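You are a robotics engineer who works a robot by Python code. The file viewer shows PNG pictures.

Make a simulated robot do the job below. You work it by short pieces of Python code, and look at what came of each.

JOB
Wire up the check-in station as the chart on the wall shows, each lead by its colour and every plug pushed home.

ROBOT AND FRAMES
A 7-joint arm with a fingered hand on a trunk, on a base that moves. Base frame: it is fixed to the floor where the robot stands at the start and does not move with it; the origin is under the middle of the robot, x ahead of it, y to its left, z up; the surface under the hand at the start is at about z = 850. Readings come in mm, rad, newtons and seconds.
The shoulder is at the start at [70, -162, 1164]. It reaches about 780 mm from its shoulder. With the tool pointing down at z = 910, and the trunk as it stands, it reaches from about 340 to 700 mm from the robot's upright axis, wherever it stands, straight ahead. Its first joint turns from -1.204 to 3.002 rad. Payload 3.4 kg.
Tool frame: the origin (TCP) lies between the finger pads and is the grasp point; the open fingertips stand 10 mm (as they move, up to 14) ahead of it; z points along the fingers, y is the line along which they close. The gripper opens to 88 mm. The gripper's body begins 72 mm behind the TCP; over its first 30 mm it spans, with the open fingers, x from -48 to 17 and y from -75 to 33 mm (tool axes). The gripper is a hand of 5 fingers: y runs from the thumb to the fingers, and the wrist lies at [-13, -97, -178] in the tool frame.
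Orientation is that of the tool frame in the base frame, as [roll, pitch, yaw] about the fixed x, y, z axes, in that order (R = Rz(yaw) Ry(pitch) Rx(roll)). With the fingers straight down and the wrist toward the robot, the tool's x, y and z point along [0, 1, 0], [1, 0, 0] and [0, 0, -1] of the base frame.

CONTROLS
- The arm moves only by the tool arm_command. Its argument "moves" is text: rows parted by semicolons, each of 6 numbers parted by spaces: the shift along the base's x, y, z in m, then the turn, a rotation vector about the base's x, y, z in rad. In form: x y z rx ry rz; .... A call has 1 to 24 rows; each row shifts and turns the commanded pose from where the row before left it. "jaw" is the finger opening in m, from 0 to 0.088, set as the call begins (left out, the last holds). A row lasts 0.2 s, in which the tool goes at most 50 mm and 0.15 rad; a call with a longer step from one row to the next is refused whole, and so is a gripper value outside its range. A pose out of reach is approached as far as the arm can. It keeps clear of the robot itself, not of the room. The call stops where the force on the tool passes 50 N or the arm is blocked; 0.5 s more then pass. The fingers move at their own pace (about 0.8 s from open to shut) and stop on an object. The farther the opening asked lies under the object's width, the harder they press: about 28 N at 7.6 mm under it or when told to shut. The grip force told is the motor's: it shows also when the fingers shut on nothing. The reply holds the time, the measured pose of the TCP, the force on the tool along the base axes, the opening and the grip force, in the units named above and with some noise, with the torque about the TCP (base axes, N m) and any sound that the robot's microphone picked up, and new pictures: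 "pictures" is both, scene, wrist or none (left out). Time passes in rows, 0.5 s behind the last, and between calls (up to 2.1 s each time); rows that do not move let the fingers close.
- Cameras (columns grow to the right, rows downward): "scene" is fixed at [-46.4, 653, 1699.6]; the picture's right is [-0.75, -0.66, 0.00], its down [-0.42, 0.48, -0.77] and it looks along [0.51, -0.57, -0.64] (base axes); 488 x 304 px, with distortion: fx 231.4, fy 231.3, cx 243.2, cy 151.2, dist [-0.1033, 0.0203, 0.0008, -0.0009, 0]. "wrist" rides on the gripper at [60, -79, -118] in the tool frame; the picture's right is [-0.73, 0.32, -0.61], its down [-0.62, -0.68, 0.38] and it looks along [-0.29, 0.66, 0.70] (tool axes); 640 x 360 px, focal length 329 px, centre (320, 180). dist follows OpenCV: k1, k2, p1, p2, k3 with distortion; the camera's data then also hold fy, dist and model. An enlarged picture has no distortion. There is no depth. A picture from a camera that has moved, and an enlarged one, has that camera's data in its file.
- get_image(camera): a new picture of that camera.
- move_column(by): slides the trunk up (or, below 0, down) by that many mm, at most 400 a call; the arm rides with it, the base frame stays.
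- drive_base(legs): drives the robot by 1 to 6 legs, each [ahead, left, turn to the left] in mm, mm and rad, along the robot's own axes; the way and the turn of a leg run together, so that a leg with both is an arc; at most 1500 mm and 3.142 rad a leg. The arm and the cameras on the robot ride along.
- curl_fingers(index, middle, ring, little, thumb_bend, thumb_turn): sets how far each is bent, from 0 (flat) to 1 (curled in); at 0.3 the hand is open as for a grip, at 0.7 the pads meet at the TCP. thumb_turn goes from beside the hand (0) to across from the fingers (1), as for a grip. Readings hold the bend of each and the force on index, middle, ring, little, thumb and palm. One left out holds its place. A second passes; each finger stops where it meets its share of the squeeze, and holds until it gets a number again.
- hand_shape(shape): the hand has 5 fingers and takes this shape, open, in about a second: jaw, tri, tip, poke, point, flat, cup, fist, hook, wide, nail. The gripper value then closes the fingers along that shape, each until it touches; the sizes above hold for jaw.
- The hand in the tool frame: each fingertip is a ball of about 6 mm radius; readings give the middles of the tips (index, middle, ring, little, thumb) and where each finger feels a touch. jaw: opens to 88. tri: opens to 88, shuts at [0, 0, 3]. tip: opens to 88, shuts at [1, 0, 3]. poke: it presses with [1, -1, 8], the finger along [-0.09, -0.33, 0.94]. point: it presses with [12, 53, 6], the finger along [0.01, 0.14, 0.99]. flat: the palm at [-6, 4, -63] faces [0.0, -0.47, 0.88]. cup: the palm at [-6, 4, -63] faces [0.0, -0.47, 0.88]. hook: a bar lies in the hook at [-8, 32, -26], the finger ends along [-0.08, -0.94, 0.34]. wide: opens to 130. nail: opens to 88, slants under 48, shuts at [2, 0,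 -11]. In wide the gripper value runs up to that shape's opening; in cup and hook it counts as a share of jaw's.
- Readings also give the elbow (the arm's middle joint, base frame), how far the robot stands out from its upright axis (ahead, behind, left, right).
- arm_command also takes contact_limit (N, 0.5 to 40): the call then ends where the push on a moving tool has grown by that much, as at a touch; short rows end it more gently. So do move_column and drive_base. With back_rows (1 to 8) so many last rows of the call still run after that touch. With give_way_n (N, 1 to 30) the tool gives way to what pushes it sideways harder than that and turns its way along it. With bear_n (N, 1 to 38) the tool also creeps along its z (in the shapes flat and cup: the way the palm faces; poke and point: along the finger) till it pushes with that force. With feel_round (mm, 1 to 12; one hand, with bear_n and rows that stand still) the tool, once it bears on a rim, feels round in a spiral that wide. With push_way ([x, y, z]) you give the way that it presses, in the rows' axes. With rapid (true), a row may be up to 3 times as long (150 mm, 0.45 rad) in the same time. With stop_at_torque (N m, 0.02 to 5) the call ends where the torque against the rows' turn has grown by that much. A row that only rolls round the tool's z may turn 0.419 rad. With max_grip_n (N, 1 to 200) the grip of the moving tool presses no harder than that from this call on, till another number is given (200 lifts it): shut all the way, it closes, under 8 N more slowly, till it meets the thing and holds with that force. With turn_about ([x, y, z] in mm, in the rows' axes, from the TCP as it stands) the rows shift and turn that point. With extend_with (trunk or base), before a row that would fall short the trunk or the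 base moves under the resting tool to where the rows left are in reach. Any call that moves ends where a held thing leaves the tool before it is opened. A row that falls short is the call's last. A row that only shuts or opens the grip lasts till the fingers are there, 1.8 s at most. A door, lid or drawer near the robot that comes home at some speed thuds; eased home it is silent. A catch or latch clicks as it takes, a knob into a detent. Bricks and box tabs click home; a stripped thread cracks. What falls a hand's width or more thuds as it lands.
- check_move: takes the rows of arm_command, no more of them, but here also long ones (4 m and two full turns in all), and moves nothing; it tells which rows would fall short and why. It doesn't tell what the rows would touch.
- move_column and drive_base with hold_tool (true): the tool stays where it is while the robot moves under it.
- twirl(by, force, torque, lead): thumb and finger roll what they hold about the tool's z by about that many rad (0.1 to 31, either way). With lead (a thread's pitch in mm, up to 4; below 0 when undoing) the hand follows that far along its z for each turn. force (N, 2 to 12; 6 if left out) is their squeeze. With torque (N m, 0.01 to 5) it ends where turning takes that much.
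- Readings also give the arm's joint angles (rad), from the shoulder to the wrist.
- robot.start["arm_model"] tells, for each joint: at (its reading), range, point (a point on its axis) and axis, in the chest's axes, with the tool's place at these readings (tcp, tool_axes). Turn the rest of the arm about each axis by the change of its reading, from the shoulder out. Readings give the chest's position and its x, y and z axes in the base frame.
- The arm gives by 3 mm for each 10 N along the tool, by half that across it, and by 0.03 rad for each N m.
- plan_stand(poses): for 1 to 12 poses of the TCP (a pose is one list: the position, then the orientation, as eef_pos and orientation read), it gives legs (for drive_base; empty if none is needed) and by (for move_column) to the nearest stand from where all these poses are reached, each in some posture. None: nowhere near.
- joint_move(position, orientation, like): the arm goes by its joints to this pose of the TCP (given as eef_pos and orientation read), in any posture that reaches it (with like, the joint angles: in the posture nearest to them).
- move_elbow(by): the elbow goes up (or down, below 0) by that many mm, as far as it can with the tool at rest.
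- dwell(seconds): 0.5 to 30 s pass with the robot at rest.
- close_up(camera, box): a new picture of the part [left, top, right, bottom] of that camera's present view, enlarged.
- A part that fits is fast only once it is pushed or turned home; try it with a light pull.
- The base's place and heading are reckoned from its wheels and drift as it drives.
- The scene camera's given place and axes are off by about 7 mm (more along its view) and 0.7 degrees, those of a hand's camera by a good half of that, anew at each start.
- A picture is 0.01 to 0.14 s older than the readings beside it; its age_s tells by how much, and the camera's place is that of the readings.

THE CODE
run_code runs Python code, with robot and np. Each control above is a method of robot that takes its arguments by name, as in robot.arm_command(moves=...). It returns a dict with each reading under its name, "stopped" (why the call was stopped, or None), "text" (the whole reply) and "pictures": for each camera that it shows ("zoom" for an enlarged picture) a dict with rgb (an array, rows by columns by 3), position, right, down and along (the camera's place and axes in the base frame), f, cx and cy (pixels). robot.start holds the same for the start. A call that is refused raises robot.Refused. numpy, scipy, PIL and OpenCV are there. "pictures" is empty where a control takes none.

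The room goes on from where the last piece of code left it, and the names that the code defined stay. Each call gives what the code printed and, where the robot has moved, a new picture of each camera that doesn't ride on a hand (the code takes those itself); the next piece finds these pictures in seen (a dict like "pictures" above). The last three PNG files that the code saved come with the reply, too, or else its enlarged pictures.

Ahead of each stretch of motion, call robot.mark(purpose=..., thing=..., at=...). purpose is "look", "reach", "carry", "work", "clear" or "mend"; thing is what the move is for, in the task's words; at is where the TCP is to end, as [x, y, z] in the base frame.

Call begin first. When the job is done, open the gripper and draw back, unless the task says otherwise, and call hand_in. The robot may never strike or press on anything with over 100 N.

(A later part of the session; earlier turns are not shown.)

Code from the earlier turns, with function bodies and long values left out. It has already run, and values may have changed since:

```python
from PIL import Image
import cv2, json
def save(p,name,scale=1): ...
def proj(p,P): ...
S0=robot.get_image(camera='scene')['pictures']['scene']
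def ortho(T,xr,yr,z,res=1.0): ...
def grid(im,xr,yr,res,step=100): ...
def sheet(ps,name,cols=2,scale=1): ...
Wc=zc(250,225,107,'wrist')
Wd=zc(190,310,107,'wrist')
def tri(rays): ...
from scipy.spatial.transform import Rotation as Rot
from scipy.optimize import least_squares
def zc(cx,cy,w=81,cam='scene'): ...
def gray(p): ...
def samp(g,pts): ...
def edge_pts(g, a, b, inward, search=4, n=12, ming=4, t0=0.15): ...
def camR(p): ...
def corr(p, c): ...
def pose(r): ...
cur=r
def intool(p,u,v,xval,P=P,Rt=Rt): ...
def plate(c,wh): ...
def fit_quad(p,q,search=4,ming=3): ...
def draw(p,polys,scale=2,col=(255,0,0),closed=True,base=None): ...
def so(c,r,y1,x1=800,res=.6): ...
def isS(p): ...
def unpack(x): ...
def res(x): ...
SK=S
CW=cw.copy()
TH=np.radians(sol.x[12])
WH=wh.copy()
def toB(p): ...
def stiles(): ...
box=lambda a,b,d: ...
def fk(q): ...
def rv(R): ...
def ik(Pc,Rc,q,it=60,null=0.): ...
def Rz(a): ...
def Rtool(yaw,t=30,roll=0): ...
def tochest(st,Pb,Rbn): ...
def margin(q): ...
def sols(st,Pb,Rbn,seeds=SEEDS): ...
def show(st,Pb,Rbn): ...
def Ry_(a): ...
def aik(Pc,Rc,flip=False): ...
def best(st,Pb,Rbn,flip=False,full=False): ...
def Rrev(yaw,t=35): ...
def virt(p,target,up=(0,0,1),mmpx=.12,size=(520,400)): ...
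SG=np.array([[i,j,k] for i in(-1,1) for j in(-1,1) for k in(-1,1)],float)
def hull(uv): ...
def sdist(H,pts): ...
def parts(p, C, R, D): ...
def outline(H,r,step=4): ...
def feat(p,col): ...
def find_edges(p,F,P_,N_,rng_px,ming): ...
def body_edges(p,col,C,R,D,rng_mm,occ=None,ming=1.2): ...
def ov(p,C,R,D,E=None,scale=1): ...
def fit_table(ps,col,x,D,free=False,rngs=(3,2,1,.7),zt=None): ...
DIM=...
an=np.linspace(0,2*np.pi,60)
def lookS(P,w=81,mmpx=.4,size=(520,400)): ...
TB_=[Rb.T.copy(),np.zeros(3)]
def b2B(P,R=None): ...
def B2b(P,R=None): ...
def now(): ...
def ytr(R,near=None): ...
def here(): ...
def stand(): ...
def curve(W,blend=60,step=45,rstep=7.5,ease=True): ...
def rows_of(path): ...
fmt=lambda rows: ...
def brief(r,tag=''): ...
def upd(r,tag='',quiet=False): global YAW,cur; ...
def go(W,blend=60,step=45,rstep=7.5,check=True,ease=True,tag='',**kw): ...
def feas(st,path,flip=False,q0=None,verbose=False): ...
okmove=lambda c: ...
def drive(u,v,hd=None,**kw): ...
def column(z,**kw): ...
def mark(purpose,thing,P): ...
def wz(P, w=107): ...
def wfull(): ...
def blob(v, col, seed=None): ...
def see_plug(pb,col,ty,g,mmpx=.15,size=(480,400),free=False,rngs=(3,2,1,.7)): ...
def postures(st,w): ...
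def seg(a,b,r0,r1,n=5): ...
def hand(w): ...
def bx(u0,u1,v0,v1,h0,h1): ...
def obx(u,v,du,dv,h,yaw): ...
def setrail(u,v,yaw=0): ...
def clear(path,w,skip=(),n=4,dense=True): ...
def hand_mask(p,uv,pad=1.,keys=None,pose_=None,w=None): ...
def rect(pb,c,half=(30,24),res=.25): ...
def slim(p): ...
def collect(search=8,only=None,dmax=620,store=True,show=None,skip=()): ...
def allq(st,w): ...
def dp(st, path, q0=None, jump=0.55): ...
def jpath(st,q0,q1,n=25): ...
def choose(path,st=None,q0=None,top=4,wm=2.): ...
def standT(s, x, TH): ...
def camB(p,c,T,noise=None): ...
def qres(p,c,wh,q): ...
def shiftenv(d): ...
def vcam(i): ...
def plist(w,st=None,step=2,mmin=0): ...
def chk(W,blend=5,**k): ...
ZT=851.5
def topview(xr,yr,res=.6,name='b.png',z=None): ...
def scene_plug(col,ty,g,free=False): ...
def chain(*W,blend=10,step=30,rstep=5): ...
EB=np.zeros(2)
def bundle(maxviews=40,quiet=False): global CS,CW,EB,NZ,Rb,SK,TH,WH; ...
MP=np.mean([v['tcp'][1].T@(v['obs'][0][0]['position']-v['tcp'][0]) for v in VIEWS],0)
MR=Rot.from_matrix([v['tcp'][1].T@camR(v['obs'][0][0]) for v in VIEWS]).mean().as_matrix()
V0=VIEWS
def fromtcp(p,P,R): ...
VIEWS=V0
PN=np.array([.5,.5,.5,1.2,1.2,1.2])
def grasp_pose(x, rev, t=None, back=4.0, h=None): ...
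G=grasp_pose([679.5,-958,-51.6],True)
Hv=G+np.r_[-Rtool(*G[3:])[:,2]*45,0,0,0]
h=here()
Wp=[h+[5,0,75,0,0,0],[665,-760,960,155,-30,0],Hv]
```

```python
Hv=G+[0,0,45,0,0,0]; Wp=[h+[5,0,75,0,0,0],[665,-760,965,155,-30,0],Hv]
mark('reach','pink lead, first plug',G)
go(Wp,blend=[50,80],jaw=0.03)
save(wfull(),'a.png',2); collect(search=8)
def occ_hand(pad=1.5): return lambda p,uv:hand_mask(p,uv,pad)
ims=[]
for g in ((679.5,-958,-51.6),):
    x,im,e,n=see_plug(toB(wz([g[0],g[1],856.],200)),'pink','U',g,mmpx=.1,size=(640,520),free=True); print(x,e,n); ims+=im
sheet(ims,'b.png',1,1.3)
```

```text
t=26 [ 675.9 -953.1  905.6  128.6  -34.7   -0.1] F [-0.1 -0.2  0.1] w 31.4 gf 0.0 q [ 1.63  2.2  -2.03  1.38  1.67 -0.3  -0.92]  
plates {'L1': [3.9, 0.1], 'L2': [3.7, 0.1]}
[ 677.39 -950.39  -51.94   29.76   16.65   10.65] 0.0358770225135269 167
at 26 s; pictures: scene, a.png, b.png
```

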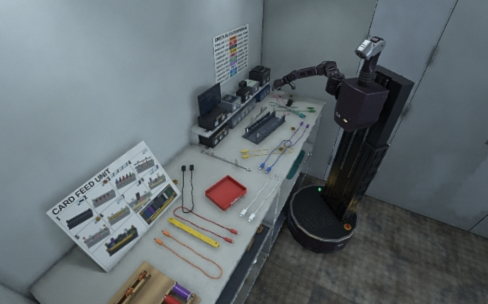

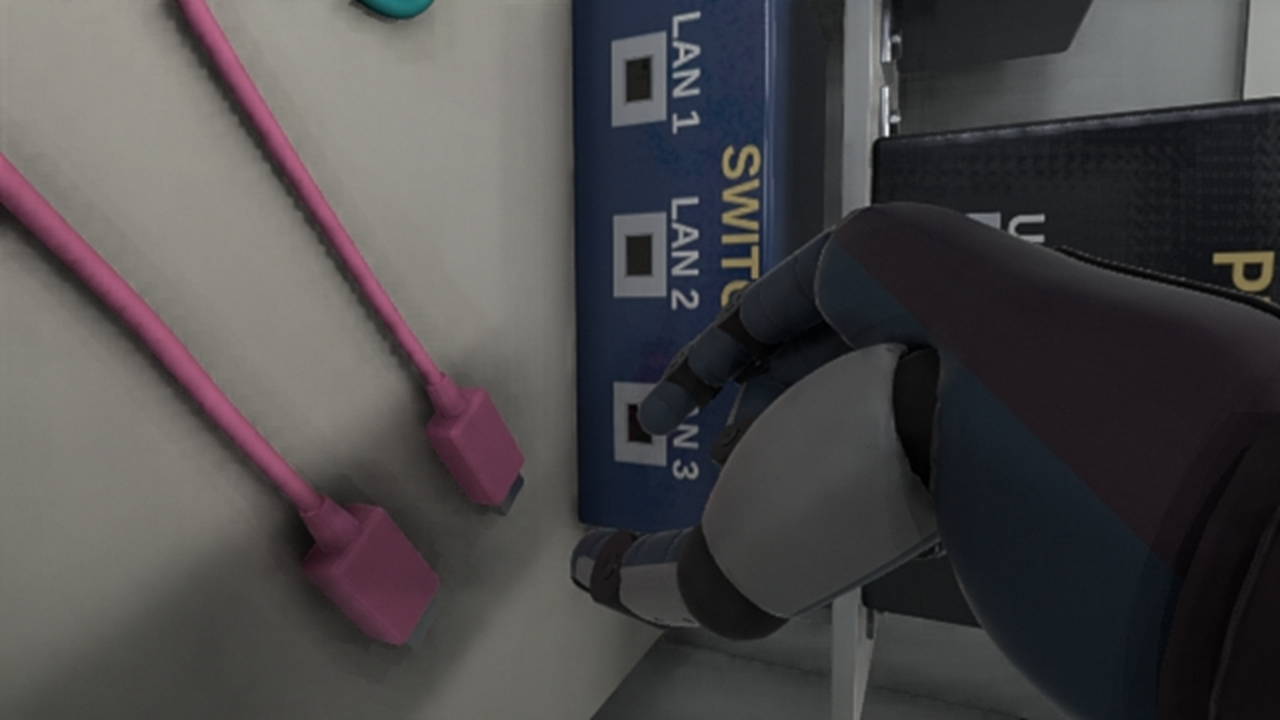

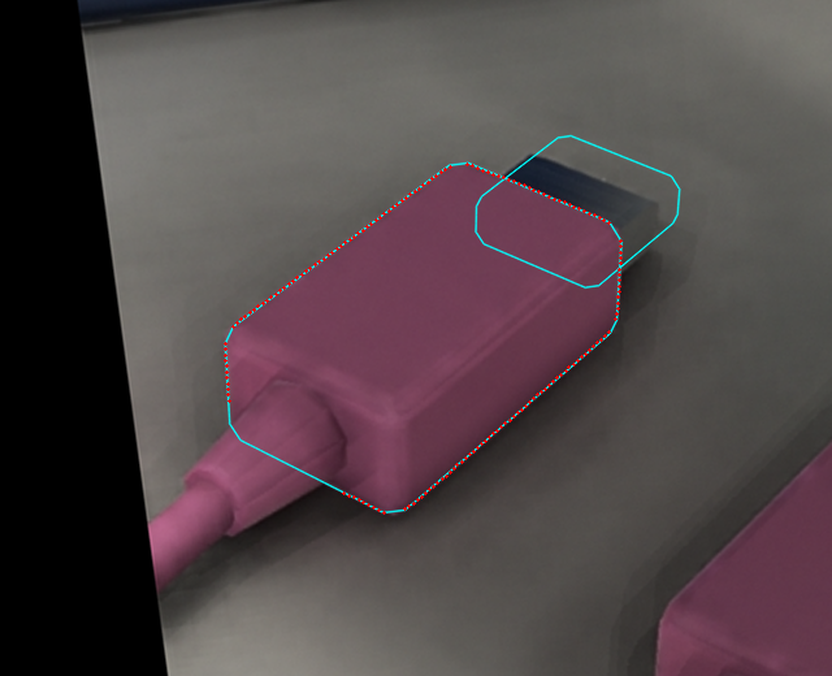

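```python
bundle()
ims=[]
for g in ((677.4,-950.4,-51.9),(641,-973,-51)):
    x,im,e,n=see_plug(toB(wz([g[0],g[1],856.],220)),'pink','U',g,mmpx=.1,size=(640,520),free=True); print(x,e,n)
def tipsB():
    P,R=now(); return P+np.array(cur['fingertips'])@R.T
def tipviews(k=(0,4)):
    out=[]
    for i in k:
        X=tipsB()[i]; v=virt(toB(wz(X,120)),X,mmpx=.06,size=(420,420)); c=np.array([210,210.])
        out.append(draw(v,[c+np.c_[np.cos(an),np.sin(an)]*100],1,(255,255,0)))
    return [np.clip(o.astype(float)*1.6,0,255).astype(np.uint8) for o in out]
sheet(tipviews(),'a.png',2,1.3); print(cur['fingertips'])
P,R=pose(cur); p=wfull(); print(R.T@(p['position']-P))
```

```text
CW [-1.8   2.67 -2.48  0.29 -1.9   5.38] sd [0.81 0.59 1.15 1.77 0.74 1.04] WH [27.19 19.19] EB [-0.01 -0.13] stand [-5.45  4.15 -3.11] rms [0.4, 0.2, 0.3, 0.2, 0.3, 0.3, 0.2]
CS [ 1.4  -7.18  7.22 -9.33  7.29  3.32] TH 12.61 u [738.02 738.02 737.99 753.99 754.02 754.03 754.04 754.05] z [876.55 876.62 876.7  972.77 972.8  972.8  972.81 972.82] sdz 0.98 
v [-210.8  -262.88 -314.97 -428.17 -482.15 -536.42 -590.56 -644.1  -698.58 -842.04 -898.24 -954.42 -251.82 -323.96 -456.21 -510.32 -623.   -758.54 -902.71
 -974.82]
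[ 677.07 -951.55  -51.92   29.64   16.58   10.62] 0.032200477635792694 166
[ 641.12 -972.79  -52.96   29.55   16.76   10.59] 0.03066961595188045 165
[[-0.2, 20.9, 2.9], [-6.9, -3.4, -39.9], [-20.6, -4.9, -46.5], [-30.4, -6.9, -52.0], [-0.6, -21.4, 1.6]]
[  60.17  -77.74 -117.31]
at 26 s; pictures: a.png
```

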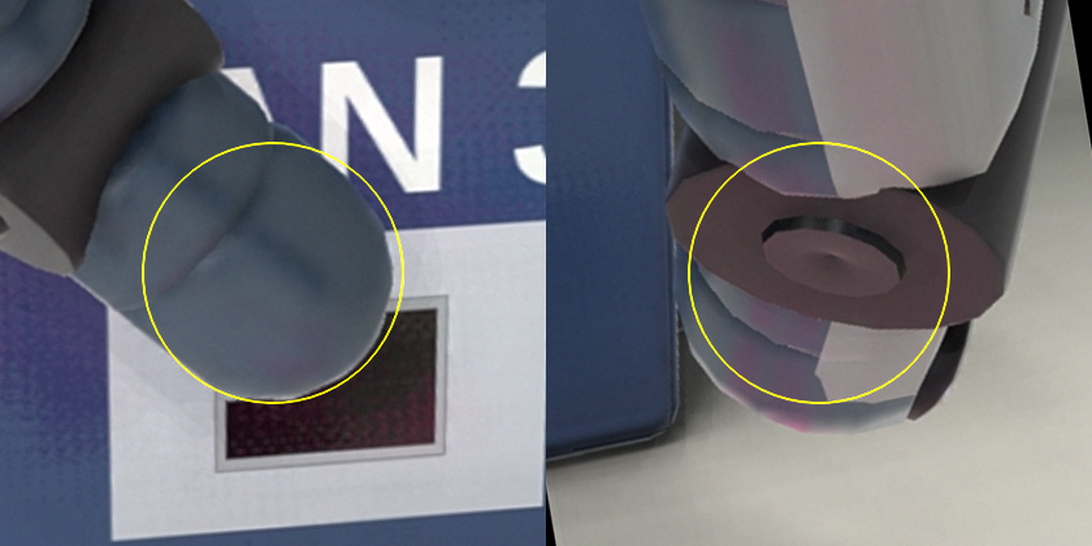

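```python
DIM['U']=[29.65,16.65,10.62,1.5,9,12,4.5,1]
xP1=np.array([677.07,-951.55,-51.92]); G=grasp_pose(xP1,True)
def hold(n=3,**kw): return upd(robot.arm_command(moves=fmt([np.zeros(6)]*n),**kw))
r=go([G],step=16,contact_limit=None) if False else go([G],step=14)
print(G)
z=toB(wz([xP1[0],xP1[1],857],200)); save(z,'a.png')
```

```text
t=28 [ 672.8 -946.2  859.7  128.2  -35.1   -0.1] F [0.3 0.9 0.9] w 31.4 gf 0.1 q [ 1.69  2.15 -2.23  1.34  1.61 -0.15 -0.83]  touch: [-, -, -, -, [2.8, -23.8, 9.5]]
[ 673.68 -947.23  860.23  128.08  -35.      0.  ]
at 27 s; pictures: scene, a.png
```

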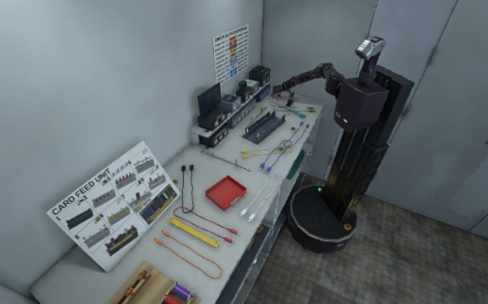

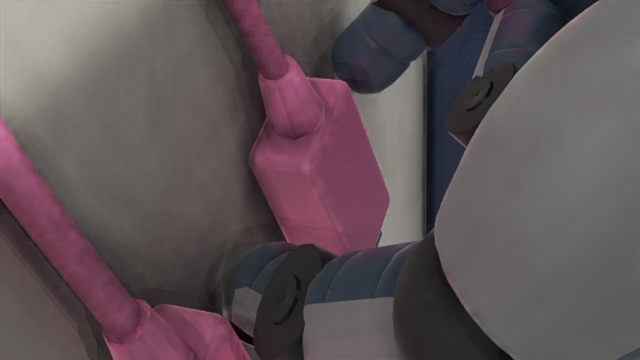

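```python
def fit6(v,col,C,R,D,prior,rngs=(2.5,1.5,.8,.6),occ=None,tip=False):
    # prior: sd of shift along plug axes (mm) and of turn about them (deg)
    x=np.zeros(6); prior=np.array(prior,float)
    mk=lambda x:(C+R@x[:3],R@Rot.from_rotvec(np.radians(x[3:])).as_matrix(),D)
    for rg in rngs:
        E=body_edges(v,col,*mk(x),rg,occ)
        def f(x):
            b,_,_,s=parts(v,*mk(x)); e=(sdist(b[0],E)-b[1])/s; sc=max(.08,rg/5); e=np.sign(e)*sc*np.sqrt(np.log1p((e/sc)**2))
            return np.r_[e/.12,x/prior]
        so_=least_squares(f,x,diff_step=None,x_scale=1.); x=so_.x
    sd=np.sqrt(np.diag(np.linalg.inv(so_.jac.T@so_.jac))); C_,R_,_=mk(x)
    return C_,R_,x,sd,ov(v,*mk(x),E),float(np.median(np.abs(so_.fun[:-6]))*.12),len(E)
C0=np.r_[xP1[:2],ZT+5.31]; R0_=Rz(xP1[2])
v=virt(z,C0,mmpx=.09,size=(560,460)); o=fit6(v,'pink',C0,R0_,DIM['U'],[5,5,5,1,1,1],occ=occ_hand(1.)); print(o[2],o[3],o[5:]); im0=o[4]
mark('reach','pink lead, first plug',G)
rows=[np.r_[0,0,.0005,0,0,0]]+[np.zeros(6)]*4
r=upd(robot.arm_command(moves=fmt(rows),jaw=0.0)); print(cur['fingertips'],cur['finger forces'])
z=toB(wz(C0,200)); v=virt(z,C0,mmpx=.09,size=(560,460)); o=fit6(v,'pink',C0,R0_,DIM['U'],[5,5,5,3,3,3],occ=occ_hand(1.)); print(o[2],o[3],o[5:])
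sheet([im0,o[4]],'a.png',2,1.2)
```

```text
[-0.7  -0.33  1.12 -0.04  0.48  0.32] [0.63 0.46 0.36 0.81 0.54 0.73] (0.023291032810939805, 80)
 t=29 [ 674.7 -945.4  860.8  128.2  -35.1   -0.1] F [ 0.5 -0.3  0. ] w 13.1 gf 27.7 q [ 1.7   2.14 -2.23  1.33  1.61 -0.16 -0.83]  mean force: [0.06, 0.21, 0.23] | touch: [[1.4, 9.1, 2.5], -, -, -, [-0.1, -8.0, 0.9]]
[[0.2, 11.2, 2.9], [-7.4, -2.5, -43.3], [-20.8, -6.0, -50.1], [-29.8, -7.3, -55.6], [0.5, -11.0, 1.3]] [25.6, 0.0, 0.0, 0.0, 25.6, 0.0]
[-0.23  0.49  0.49 -4.77  0.32  2.22] [1.86 1.55 1.14 1.49 1.83 2.21] (0.0293872619200207, 30)
at 29 s; pictures: scene, a.png
```

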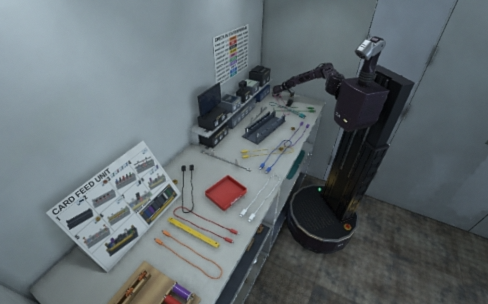

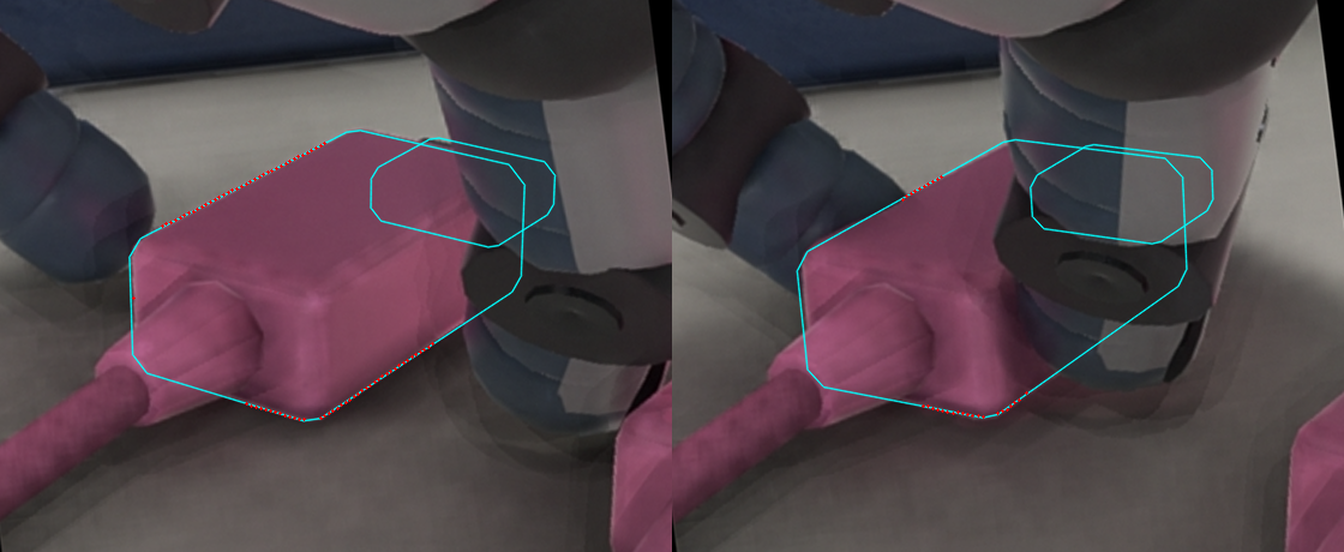

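```python
RL={t:np.array([3.9,2.8,9.5]) for t in 'PVUL'}
a16=np.arange(24)*np.pi/12
def relief(p,C,R,D,rl):
    return hull(proj(p,C+np.vstack([np.c_[np.full(24,x),r*np.cos(a16),r*np.sin(a16)] for x,r in((-D[0]/2,rl[0]),(-D[0]/2-rl[2],rl[1]))])@R.T))
def relief_edges(p,col,C,R,D,rl,rng_mm,occ=None,ming=1.2):
    b,t,_,s=parts(p,C,R,D); H=relief(p,C,R,D,rl); P_,N_=outline(H,0,3); _,i=np.unique((P_/3).round(),axis=0,return_index=True); P_,N_=P_[i],N_[i]
    cord=hull(proj(p,C+np.vstack([np.c_[np.full(24,x),r*np.cos(a16),r*np.sin(a16)] for x,r in((-D[0]/2-rl[2],2.1),(-D[0]/2-rl[2]-12,4.))])@R.T))
    k=(sdist(b[0],P_)>b[1]+.8*s)&(sdist(cord,P_)>.25*s)
    if occ is not None: k&=~occ(p,P_)
    if k.sum()==0: return np.zeros((0,2))
    return find_edges(p,p['F'],P_[k],N_[k],rng_mm*s,ming)
def fit_relief(v,col,C,R,D,rl):
    v['F']=feat(v,col); rl=rl.copy()
    for rg in (1.5,1,.6):
        E=relief_edges(v,col,C,R,D,rl,rg); s=parts(v,C,R,D)[3]
        rl=least_squares(lambda y:np.r_[sdist(relief(v,C,R,D,y),E)/s,(y[2]-9.5)*.1],rl,loss='cauchy',f_scale=.15).x
    im=draw(v,[relief(v,C,R,D,rl)],1,(0,255,255))
    for e in E: cv2.circle(im,(int(e[0]),int(e[1])),1,(255,0,0),-1)
    return rl,im
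ims=[]; T0=standT(0,np.zeros(3),TH)
for p,col,ty,g in ((Wc,'yellow','P',(541,-200,42.8)),(Wd,'blue','L',(429,-178,90))):
    pb=camB(p,CW,T0); x,im,e,n=see_plug(pb,col,ty,g,free=True); D=np.r_[x[3:6],DIM[ty][3:]]; C=np.r_[x[:2],ZT+D[2]/2]
    rl,im=fit_relief(virt(pb,C-12*Rz(x[2])[:,0],mmpx=.1,size=(440,400)),col,C,Rz(x[2]),D,RL[ty]); print(col,x,rl); ims.append(im)
g=(641.1,-972.8,-53); pb=toB(wz([634,-964,856],250)); v2=virt(pb,np.array([634,-964,856.]),mmpx=.1,size=(440,400))
o2=fit6(v2,'pink',np.array([641.1,-972.8,ZT+5.3]),Rz(-53),DIM['U'],[3,3,1,.3,.3,1],occ=occ_hand()); rl,im=fit_relief(v2,'pink',o2[0],o2[1],DIM['U'],RL['U']); print(o2[2],rl); ims.append(im)
sheet(ims,'a.png',3)
```

```text
yellow [ 541.83 -200.79   42.89   29.54   11.55   11.58] [ 4.02  2.64 10.07]
blue [ 429.94 -178.58   90.19   29.35   15.59   12.91] [ 4.13  2.7  10.05]
[ 0.17 -0.05  0.15 -0.2  -0.03  0.15] [4.05 2.72 9.91]
at 29 s; pictures: a.png
```

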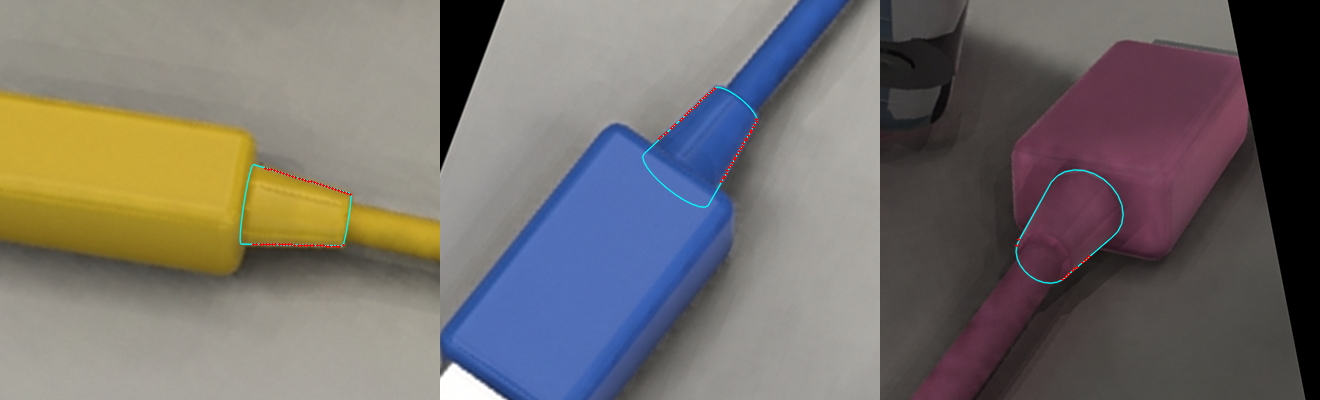

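```python
RL=np.array([4.05,2.7,10.])
def inT(p):
    q=dict(p); q.pop('F',None); q['position']=MP.copy(); q['right'],q['down'],q['along']=MR.T; return corr(q,CW)
def fit7(v,col,C,R,D,prior,rngs=(2.5,1.5,.8,.6),occ=None,ming=1.2):
    x=np.zeros(6); prior=np.array(prior,float)
    mk=lambda x:(C+R@x[:3],R@Rot.from_rotvec(np.radians(x[3:])).as_matrix(),D)
    for rg in rngs:
        E=body_edges(v,col,*mk(x),rg,occ,ming); E2=relief_edges(v,col,*mk(x),RL,rg,occ,ming)
        def f(x):
            b,_,_,s=parts(v,*mk(x)); e=np.r_[sdist(b[0],E)-b[1],sdist(relief(v,*mk(x),RL),E2)]/s; sc=max(.08,rg/5); e=np.sign(e)*sc*np.sqrt(np.log1p((e/sc)**2))
            return np.r_[e/.12,x/prior]
        so_=least_squares(f,x); x=so_.x
    sd=np.sqrt(np.diag(np.linalg.inv(so_.jac.T@so_.jac))); C_,R_,_=mk(x); im=ov(v,*mk(x),np.vstack([E,E2])); im=draw(v,[relief(v,*mk(x),RL)],1,(0,255,255),base=im)
    return C_,R_,x,sd,im,float(np.median(np.abs(so_.fun[:-6]))*.12),len(E)+len(E2)
def thumb_occ(pad=1.):
    t=np.array(cur['fingertips'][4]); w=max(0,(-t[1]-6)*2)
    return lambda p,uv:hand_mask(p,uv,pad,('thumb','ttip'),(np.zeros(3),np.eye(3)),w)
HELD={}
def inhand(prior=(2.5,.8,1.5,5,6,4),show=True,rngs=(2.5,1.5,.8,.6)):
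    C,R,col,ty=HELD['C'],HELD['R'],HELD['col'],HELD['ty']; f=inT(wfull()); uv=proj(f,C+(SG*[22,10,6]+[-3,0,0])@R.T); c=(uv.min(0)+uv.max(0))/2; ext=np.ptp(uv,axis=0)
    z=inT(zc(c[0],c[1],max(107,ext[0]*1.1,ext[1]*1.1*16/9),'wrist')); v=virt(z,C,up=R[:,2],mmpx=.1,size=(600,400))
    ym=(cur['fingertips'][0][1]+cur['fingertips'][4][1])/2; ball=np.array([0,ym,2.2]); C=C-R[:,1]*((C-ball)@R[:,1])
    o=fit7(v,col,C,R,DIM[ty],prior,rngs,thumb_occ()); HELD['C'],HELD['R']=o[0],o[1]
    nom=Rtool(0,HELD['t']).T@Rz(180 if HELD['rev'] else 0)
    print('in hand: ball in plug axes',o[1].T@(ball-o[0]),'roll,pitch(down+),yaw',np.degrees(rv(nom.T@o[1])),'sd',o[3],'err %.3f n %d'%o[5:])
    return o[4]
def grabbed(col,ty,x,rev,t):
    P,R=now(); HELD.update(col=col,ty=ty,rev=rev,t=t,C=R.T@(np.r_[x[:2],ZT+DIM[ty][2]/2]-P),R=R.T@Rz(x[2]))
grabbed('pink','U',xP1,True,-35)
im0=inhand(); im0=inhand()
h=here(); Wp=[h+[-8,8,60,0,0,0],[640,-890,1100,135,-35,0],[625,-850,1230,145,-35,0]]
print(chk(Wp,60))
sheet([im0],'a.png',1,1.5)
```

```text
in hand: ball in plug axes [-3.95  1.06  0.97] roll,pitch(down+),yaw [-3.49 -0.3  -0.44] sd [0.45 0.4  0.29 0.53 0.62 0.82] err 0.051 n 79
in hand: ball in plug axes [-4.07  1.01  0.98] roll,pitch(down+),yaw [-3.73 -0.62 -0.77] sd [0.41 0.39 0.26 0.5  0.57 0.8 ] err 0.042 n 79
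every row is in reach
at 29 s; pictures: scene, a.png
```

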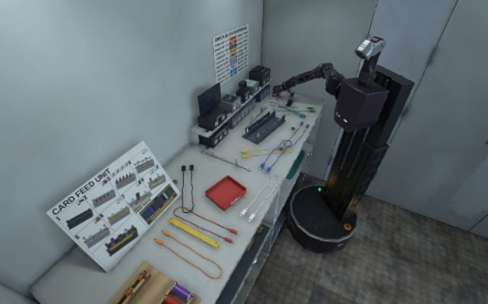

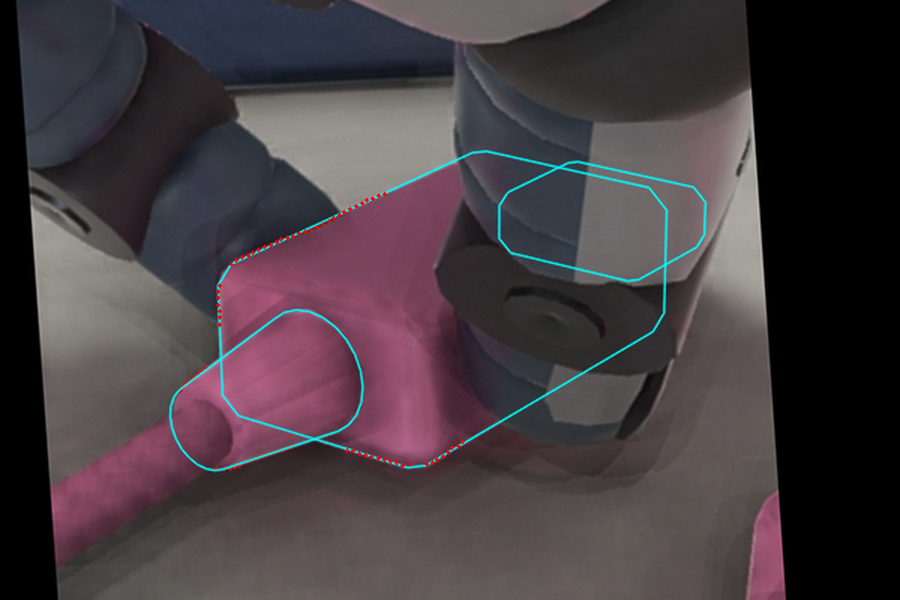

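```python
mark('carry','pink lead, first plug',[700,SK['U3'][1],878])
go([h+[-8,8,60,0,0,0],[635,-880,1130,138,-35,0]],blend=60,step=35)
def look(P,w=100,name='a.png',scale=2.2):
    uv=proj(toB(S0),np.array(P,float)); p=zc(uv[0],uv[1],w); save(p,name,scale); return p
look([560,-850,950],100);
```

```text
t=32 [ 633.7 -879.1 1131.8  137.9  -35.1   -0. ] F [ 0.  -0.3 -0.2] w 12.2 gf 28.1 q [ 1.25  2.43 -1.24  1.77  1.8  -0.77 -0.82]  touch: [[1.3, 9.1, 2.7], -, -, -, [-0.6, -7.8, 2.0]]
at 32 s; pictures: scene, a.png
```

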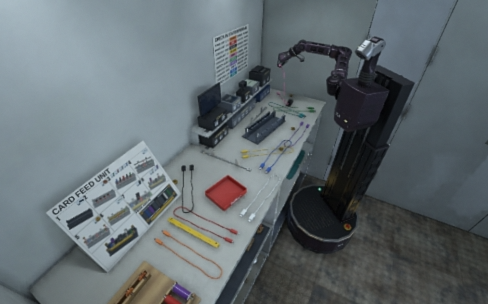

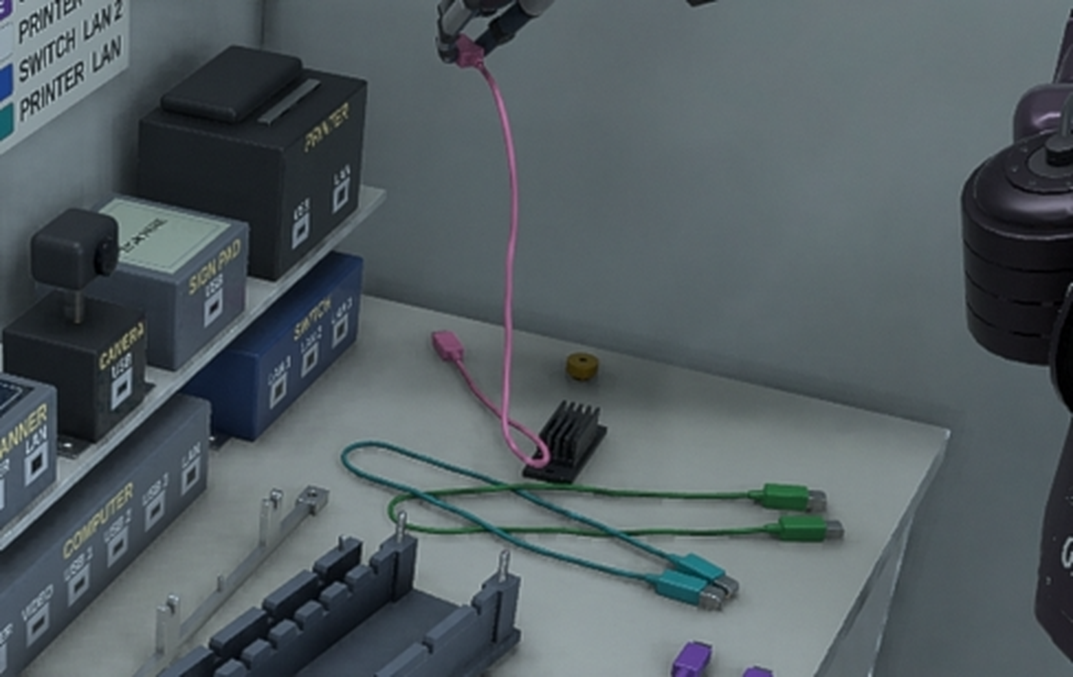

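```python
im0=inhand(); sheet([im0],'a.png')
def plug_target(k,gap,dz=0,dv=0):
    # tool pose with the plug square to socket k, its nose 'gap' mm before the plate
    D=DIM[HELD['ty']]; R=HELD['R'].T; C=SK[k]+[-(gap+D[4]+D[0]/2),dv,dz]
    return np.r_[C-R@HELD['C'],ytr(R,180 if HELD['rev'] else 0)]
Hv=plug_target('U3',14,48); A=plug_target('U3',5); B=plug_target('U3',-9); print(Hv,A,B)
print(clear([Hv,A,B],13,n=4))
print(chk([[660,-720,1050,170,-35,0],Hv,A,B],[100,10,5],step=50,rstep=8))
c=choose(chain(Hv,A,B)); plist(A,step=3,mmin=.2)
```

```text
in hand: ball in plug axes [-3.41  1.48  1.07] roll,pitch(down+),yaw [-2.2  -2.96 -2.07] sd [0.35 0.34 0.23 0.48 0.46 0.64] err 0.039 n 89
[ 695.64 -642.98  927.54  182.02  -32.08   -2.25] [ 704.64 -642.98  879.54  182.02  -32.08   -2.25] [ 718.64 -642.98  879.54  182.02  -32.08   -2.25]
[(4.9, 'curl', 'comp'), (9.7, 'curl', 'shelf'), (12.0, 'ttip', 'comp'), (12.7, 'thumb', 'fork2')]
every row is in reach
0 [ 0.03  1.92 -0.95  1.62  0.66  0.42  0.24] m 0.64 dq 1.2 off 131 zmin 928 elb z 1263 v -915 [(-9.9, 'itip', 'upper')]
1 [ 1.64  1.86 -1.98  1.62  2.2  -0.51 -1.65] m 0.21 dq 0.8 off 28 zmin 928 elb z 1169 v -917 [(34.9, 'ttip', 'comp')]
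2 [ 0.94  1.82 -1.51  1.62  2.73 -0.37 -2.05] m 0.13 dq 1.2 off 30 zmin 928 elb z 1216 v -915 [(34.9, 'ttip', 'comp')]
3 [-0.6   2.17 -0.81  1.62  1.36  0.79 -0.17] m 0.39 dq 1.8 off 138 zmin 928 elb z 1263 v -915 [(-8.7, 'itip', 'upper')]
[ 1.92  1.8  -2.36  1.5   2.37 -0.45 -1.88] 0.21 [ 412. -852. 1149.]
[-0.91  1.24  0.64  1.5   2.06 -0.57 -1.69] 0.24 [ 399. -856. 1116.]
[-0.7   1.14  0.61  1.5   1.84 -0.71 -1.59] 0.45 [ 387. -852. 1082.]
[-0.54  1.03  0.63  1.5   1.67 -0.86 -1.55] 0.55 [ 379. -841. 1049.]
[-0.87  2.11 -0.63  1.5   1.44  0.84 -0.22] 0.29 [ 500. -710. 1261.]
[-0.7   2.   -0.61  1.5   1.26  0.69 -0.17] 0.45 [ 487. -743. 1257.]
[-0.49  1.9  -0.64  1.5   1.03  0.55 -0.06] 0.66 [ 473. -774. 1247.]
[-0.18  1.8  -0.79  1.5   0.7   0.43  0.15] 0.77 [ 458. -802. 1230.]
[ 0.42  1.72 -1.21  1.5   0.22  0.36  0.51] 0.84 [ 442. -825. 1207.]
[ 1.32  1.72 -1.94  1.5  -0.32  0.37  0.94] 0.63 [ 427. -842. 1180.]
[ 1.92  1.8  -2.36  1.5  -0.77  0.45  1.27] 0.21 [ 412. -852. 1149.]
[-0.91  1.24  0.64  1.5  -1.08  0.57  1.46] 0.24 [ 399. -856. 1116.]
[-0.7   1.14  0.61  1.5  -1.3   0.71  1.55] 0.45 [ 387. -852. 1082.]
[-0.54  1.03  0.63  1.5  -1.47  0.86  1.59] 0.55 [ 379. -841. 1049.]
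at 33 s; pictures: scene, a.png
```

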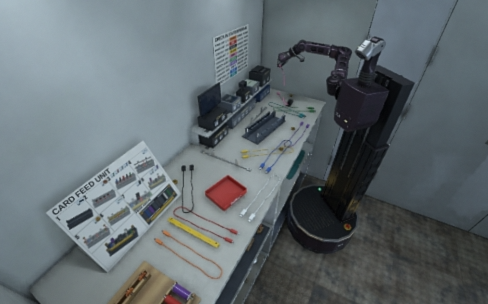

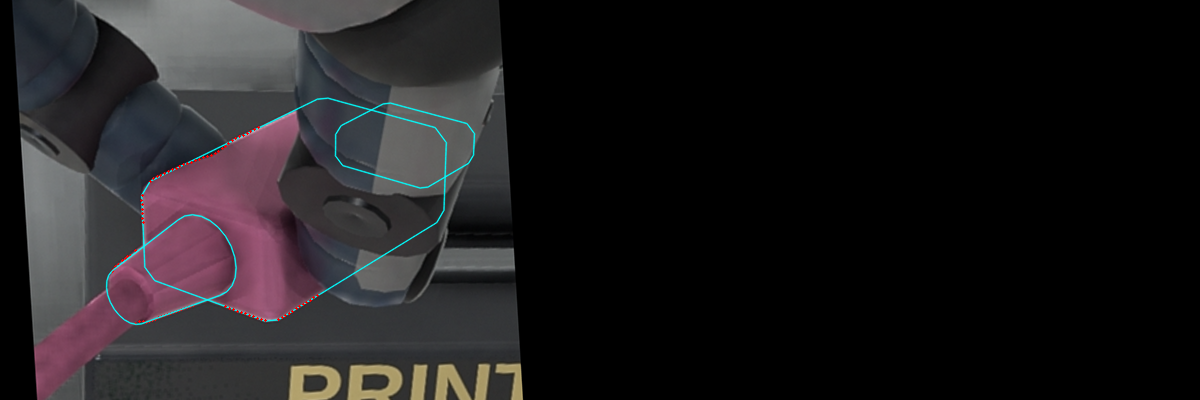

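```python
go([[660,-720,1050,170,-35,0],Hv],blend=100)
collect(search=8,show='b.png'); bundle(quiet=True); save(wfull(),'a.png',1.5)
look([680,-700,900],70,'c.png',2);
```

```text
t=35 [ 697.6 -644.2  925.9  181.8  -32.1   -2. ] F [-0.  -1.5  0.1] w 12.3 gf 28.3 q [ 1.63  1.85 -1.98  1.62  2.18 -0.5  -1.63]  touch: [[0.7, 9.2, 3.8], -, -, -, [0.4, -8.1, 1.7]]
plates {'19V': [-4.6, 0.9], '12V': [-3.9, 0.9], '5V': [-3.3, 0.9], 'cP': [-2.1, 0.8], 'cV': [-1.8, 0.8], 'U1': [-1.1, 0.7], 'U3': [-0.7, 0.7], 'sP': [-3.5, 0.0], 'sV': [-2.8, 0.0]}
CW [-1.65  2.56 -2.14  0.51 -1.99  5.35] sd [0.79 0.56 1.09 1.73 0.66 0.99] WH [27.18 19.18] EB [-0.01 -0.14] stand [-5.4   3.63 -2.98] rms [0.4, 0.2, 0.3, 0.3, 0.3, 0.3, 0.2, 0.4]
at 35 s; pictures: scene, b.png, a.png, c.png
```

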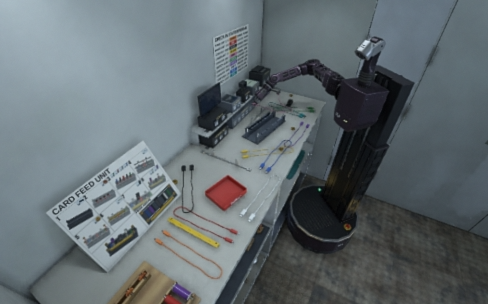

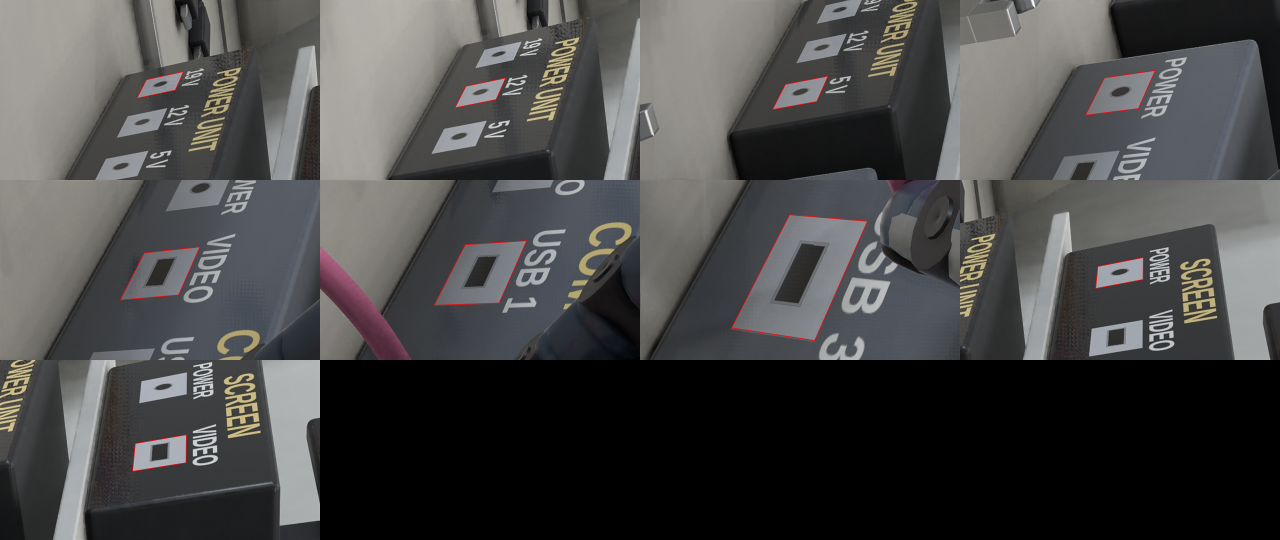

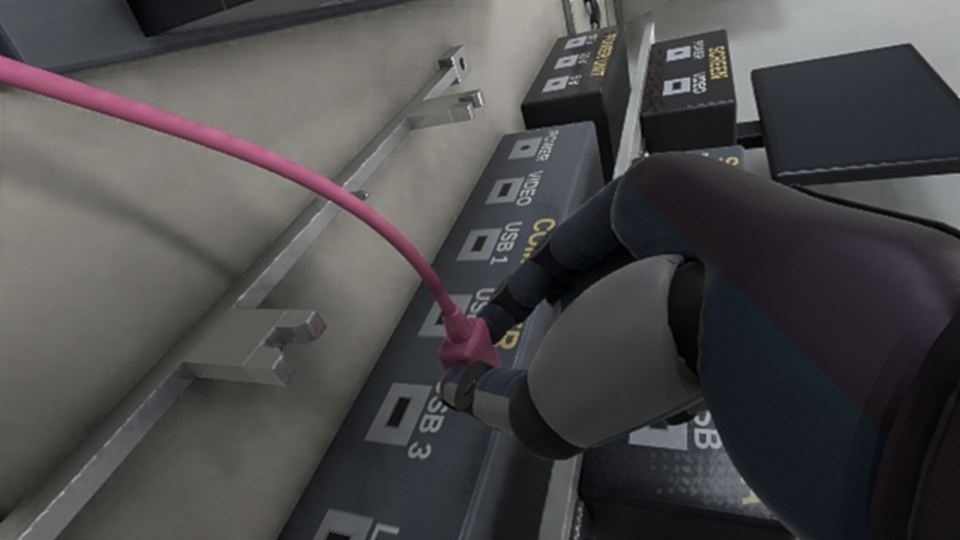

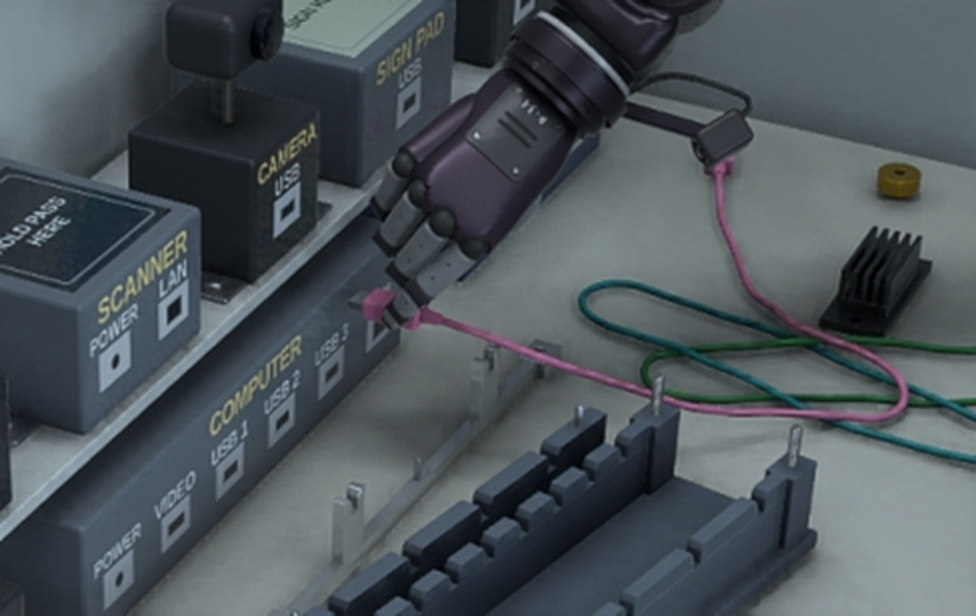

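```python
def fit7(v,col,C,R,D,prior,rngs=(2.5,1.5,.8,.6),occ=None,ming=1.2,ssd=.012):
    x=np.zeros(7); prior=np.r_[prior,ssd*100]; D=np.array(D,float)
    mk=lambda x:(C+R@x[:3],R@Rot.from_rotvec(np.radians(x[3:6])).as_matrix(),D*(1+x[6]/100))
    for rg in rngs:
        E=body_edges(v,col,*mk(x),rg,occ,ming); E2=relief_edges(v,col,*mk(x),RL,rg,occ,ming)
        def f(x):
            b,_,_,s=parts(v,*mk(x)); e=np.r_[sdist(b[0],E)-b[1],sdist(relief(v,*mk(x),RL*(1+x[6]/100)),E2)]/s; sc=max(.08,rg/5); e=np.sign(e)*sc*np.sqrt(np.log1p((e/sc)**2))
            return np.r_[e/.15,x/prior]
        so_=least_squares(f,x); x=so_.x
    sd=np.sqrt(np.diag(np.linalg.inv(so_.jac.T@so_.jac))); C_,R_,_=mk(x); im=ov(v,*mk(x),np.vstack([E,E2])); im=draw(v,[relief(v,*mk(x),RL)],1,(0,255,255),base=im)
    return C_,R_,x,sd,im,float(np.median(np.abs(so_.fun[:-7]))*.15),len(E)+len(E2)
YOFF=.4
def inhand(prior=(2.5,.4,1.5,5,6,4),rngs=(2.5,1.5,.8,.6)):
    C,R,col,ty=HELD['C'],HELD['R'],HELD['col'],HELD['ty']; f=inT(wfull()); uv=proj(f,C+(SG*[27,10,6])@R.T); c=(uv.min(0)+uv.max(0))/2; ext=np.ptp(uv,axis=0)
    z=inT(zc(c[0],c[1],max(107,ext[0]*1.15,ext[1]*1.15*16/9),'wrist')); v=virt(z,C,up=R[:,2],mmpx=.1,size=(640,400))
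    ft=np.array(cur['fingertips']); ball=(ft[0]+ft[4])/2+[0,YOFF,0]; d=C-v['position']; C=C-d*((C-ball)@R[:,1])/(d@R[:,1])
    o=fit7(v,col,C,R,DIM[ty],prior,rngs,thumb_occ()); HELD['C'],HELD['R']=o[0],o[1]
    nom=Rtool(0,HELD['t']).T@Rz(180 if HELD['rev'] else 0)
    print('in hand: ball',o[1].T@(ball-o[0]),'rpy',np.degrees(rv(nom.T@o[1])),'scale %.1f'%o[2][6],'sd',o[3][:6],'err %.3f n %d'%o[5:])
    return o[4]
def locate(obs):
    # hand pose in bench axes from the plates seen now
    p0=wfull(); T=(TB_[0],TB_[1])
    def f(nz):
        c=camB(slim(p0),CW,T,nz); out=[nz/(PN*1.5)]
        for p,k,q in obs:
            c2=dict(c); c2['f'],c2['cx'],c2['cy']=p['f'],p['cx'],p['cy']; out.append((qres(c2,SK[k],WH,q)-EB[1])/.5)
        return np.concatenate(out)
    s=least_squares(f,np.zeros(6),loss='soft_l1'); c=camB(slim(p0),CW,T,s.x); m=inT(slim(p0))
    R=camR(c)@camR(m).T; P=c['position']-R@m['position']; P0,R0=now()
    print('hand by picture - by reading',P-P0,np.degrees(rv(R@R0.T)),'rms %.1f'%np.sqrt(np.mean(s.fun**2)))
    return P,R
def plug_err(k,P,R):
    D=DIM[HELD['ty']]; Rp=R@HELD['R']; nose=P+R@HELD['C']+Rp[:,0]*(D[0]/2+D[4]); e=nose-SK[k]
    print('nose - socket',e,'plug rpy',np.degrees(rv(Rp))); return e,Rp
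def aim(k,gap,P,R,dv=0,dz=0):
    # reading-frame pose that puts the plug square at 'gap', given the true hand pose P,R now
    w=plug_target(k,gap,dz,dv); P0,R0=now(); Rn=Rtool(*w[3:])@R.T@R0
    return np.r_[w[:3]-(P-P0),ytr(Rn)]
im=inhand(); im=inhand()
P,R=locate(VIEWS[-1]['obs']); plug_err('U3',P,R); A=aim('U3',4,P,R); print(A)
go([A+[-6,0,8,0,0,0],A],blend=8,step=14)
im=inhand(); obs=collect(search=5); P,R=locate(obs); plug_err('U3',P,R)
save(wfull(),'a.png',1.5)
def sceneside(k,P,R,size=(640,400)):
    v=lookS(SK[k]-[18,0,0],40,.16,size); Rp=R@HELD['R']; return [v['rgb'],draw(v,[plate(SK[k],WH)[:0]] if False else [proj(v,plate(SK[k],WH))],1,(255,0,0),base=ov(v,P+R@HELD['C'],Rp,DIM[HELD['ty']]))]
sheet([im]+sceneside('U3',P,R),'b.png',2)
```

```text
in hand: ball [-5.59  0.06  2.15] rpy [-1.37 -1.67 -3.33] scale 1.2 sd [0.53 0.37 0.28 0.66 0.71 0.98] err 0.039 n 90
in hand: ball [-5.55  0.15  2.1 ] rpy [-1.61 -1.81 -3.56] scale 1.4 sd [0.51 0.37 0.27 0.65 0.7  0.95] err 0.035 n 93
hand by picture - by reading [ 0.53 -1.35 -0.51] [-0.03  0.04  0.  ] rms 0.3
nose - socket [-10.4   -1.97  44.04] plug rpy [ 0.27  1.25 -1.69]
[ 703.85 -643.73  881.21  183.53  -33.28   -1.7 ]
 t=38 [ 701.1 -643.9  880.9  183.5  -33.    -1.8] F [ 0.9 -0.7 -0.6] w 12.1 gf 28.2 q [ 1.8   1.79 -2.27  1.53  2.42 -0.42 -1.93]  touch: [[1.1, 8.2, 3.4], -, -, -, [1.2, -8.0, 2.2]]
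in hand: ball [-5.54  0.14  2.01] rpy [-1.33 -1.38 -2.7 ] scale 0.4 sd [0.58 0.38 0.28 1.05 1.12 1.59] err 0.036 n 62
plates {'19V': [-3.2, 1.0], '12V': [-2.8, 1.0], '5V': [-2.3, 0.9], 'cP': [-1.5, 0.7], 'cV': [-1.2, 0.7], 'sP': [-2.7, 0.5], 'sV': [-2.1, 0.4]}
hand by picture - by reading [ 0.76 -1.28 -0.1 ] [-0.04 -0.05  0.04] rms 0.2
nose - socket [-6.53  0.36 -0.17] plug rpy [0.36 0.67 0.86]
at 38 s; pictures: scene, a.png, b.png
```

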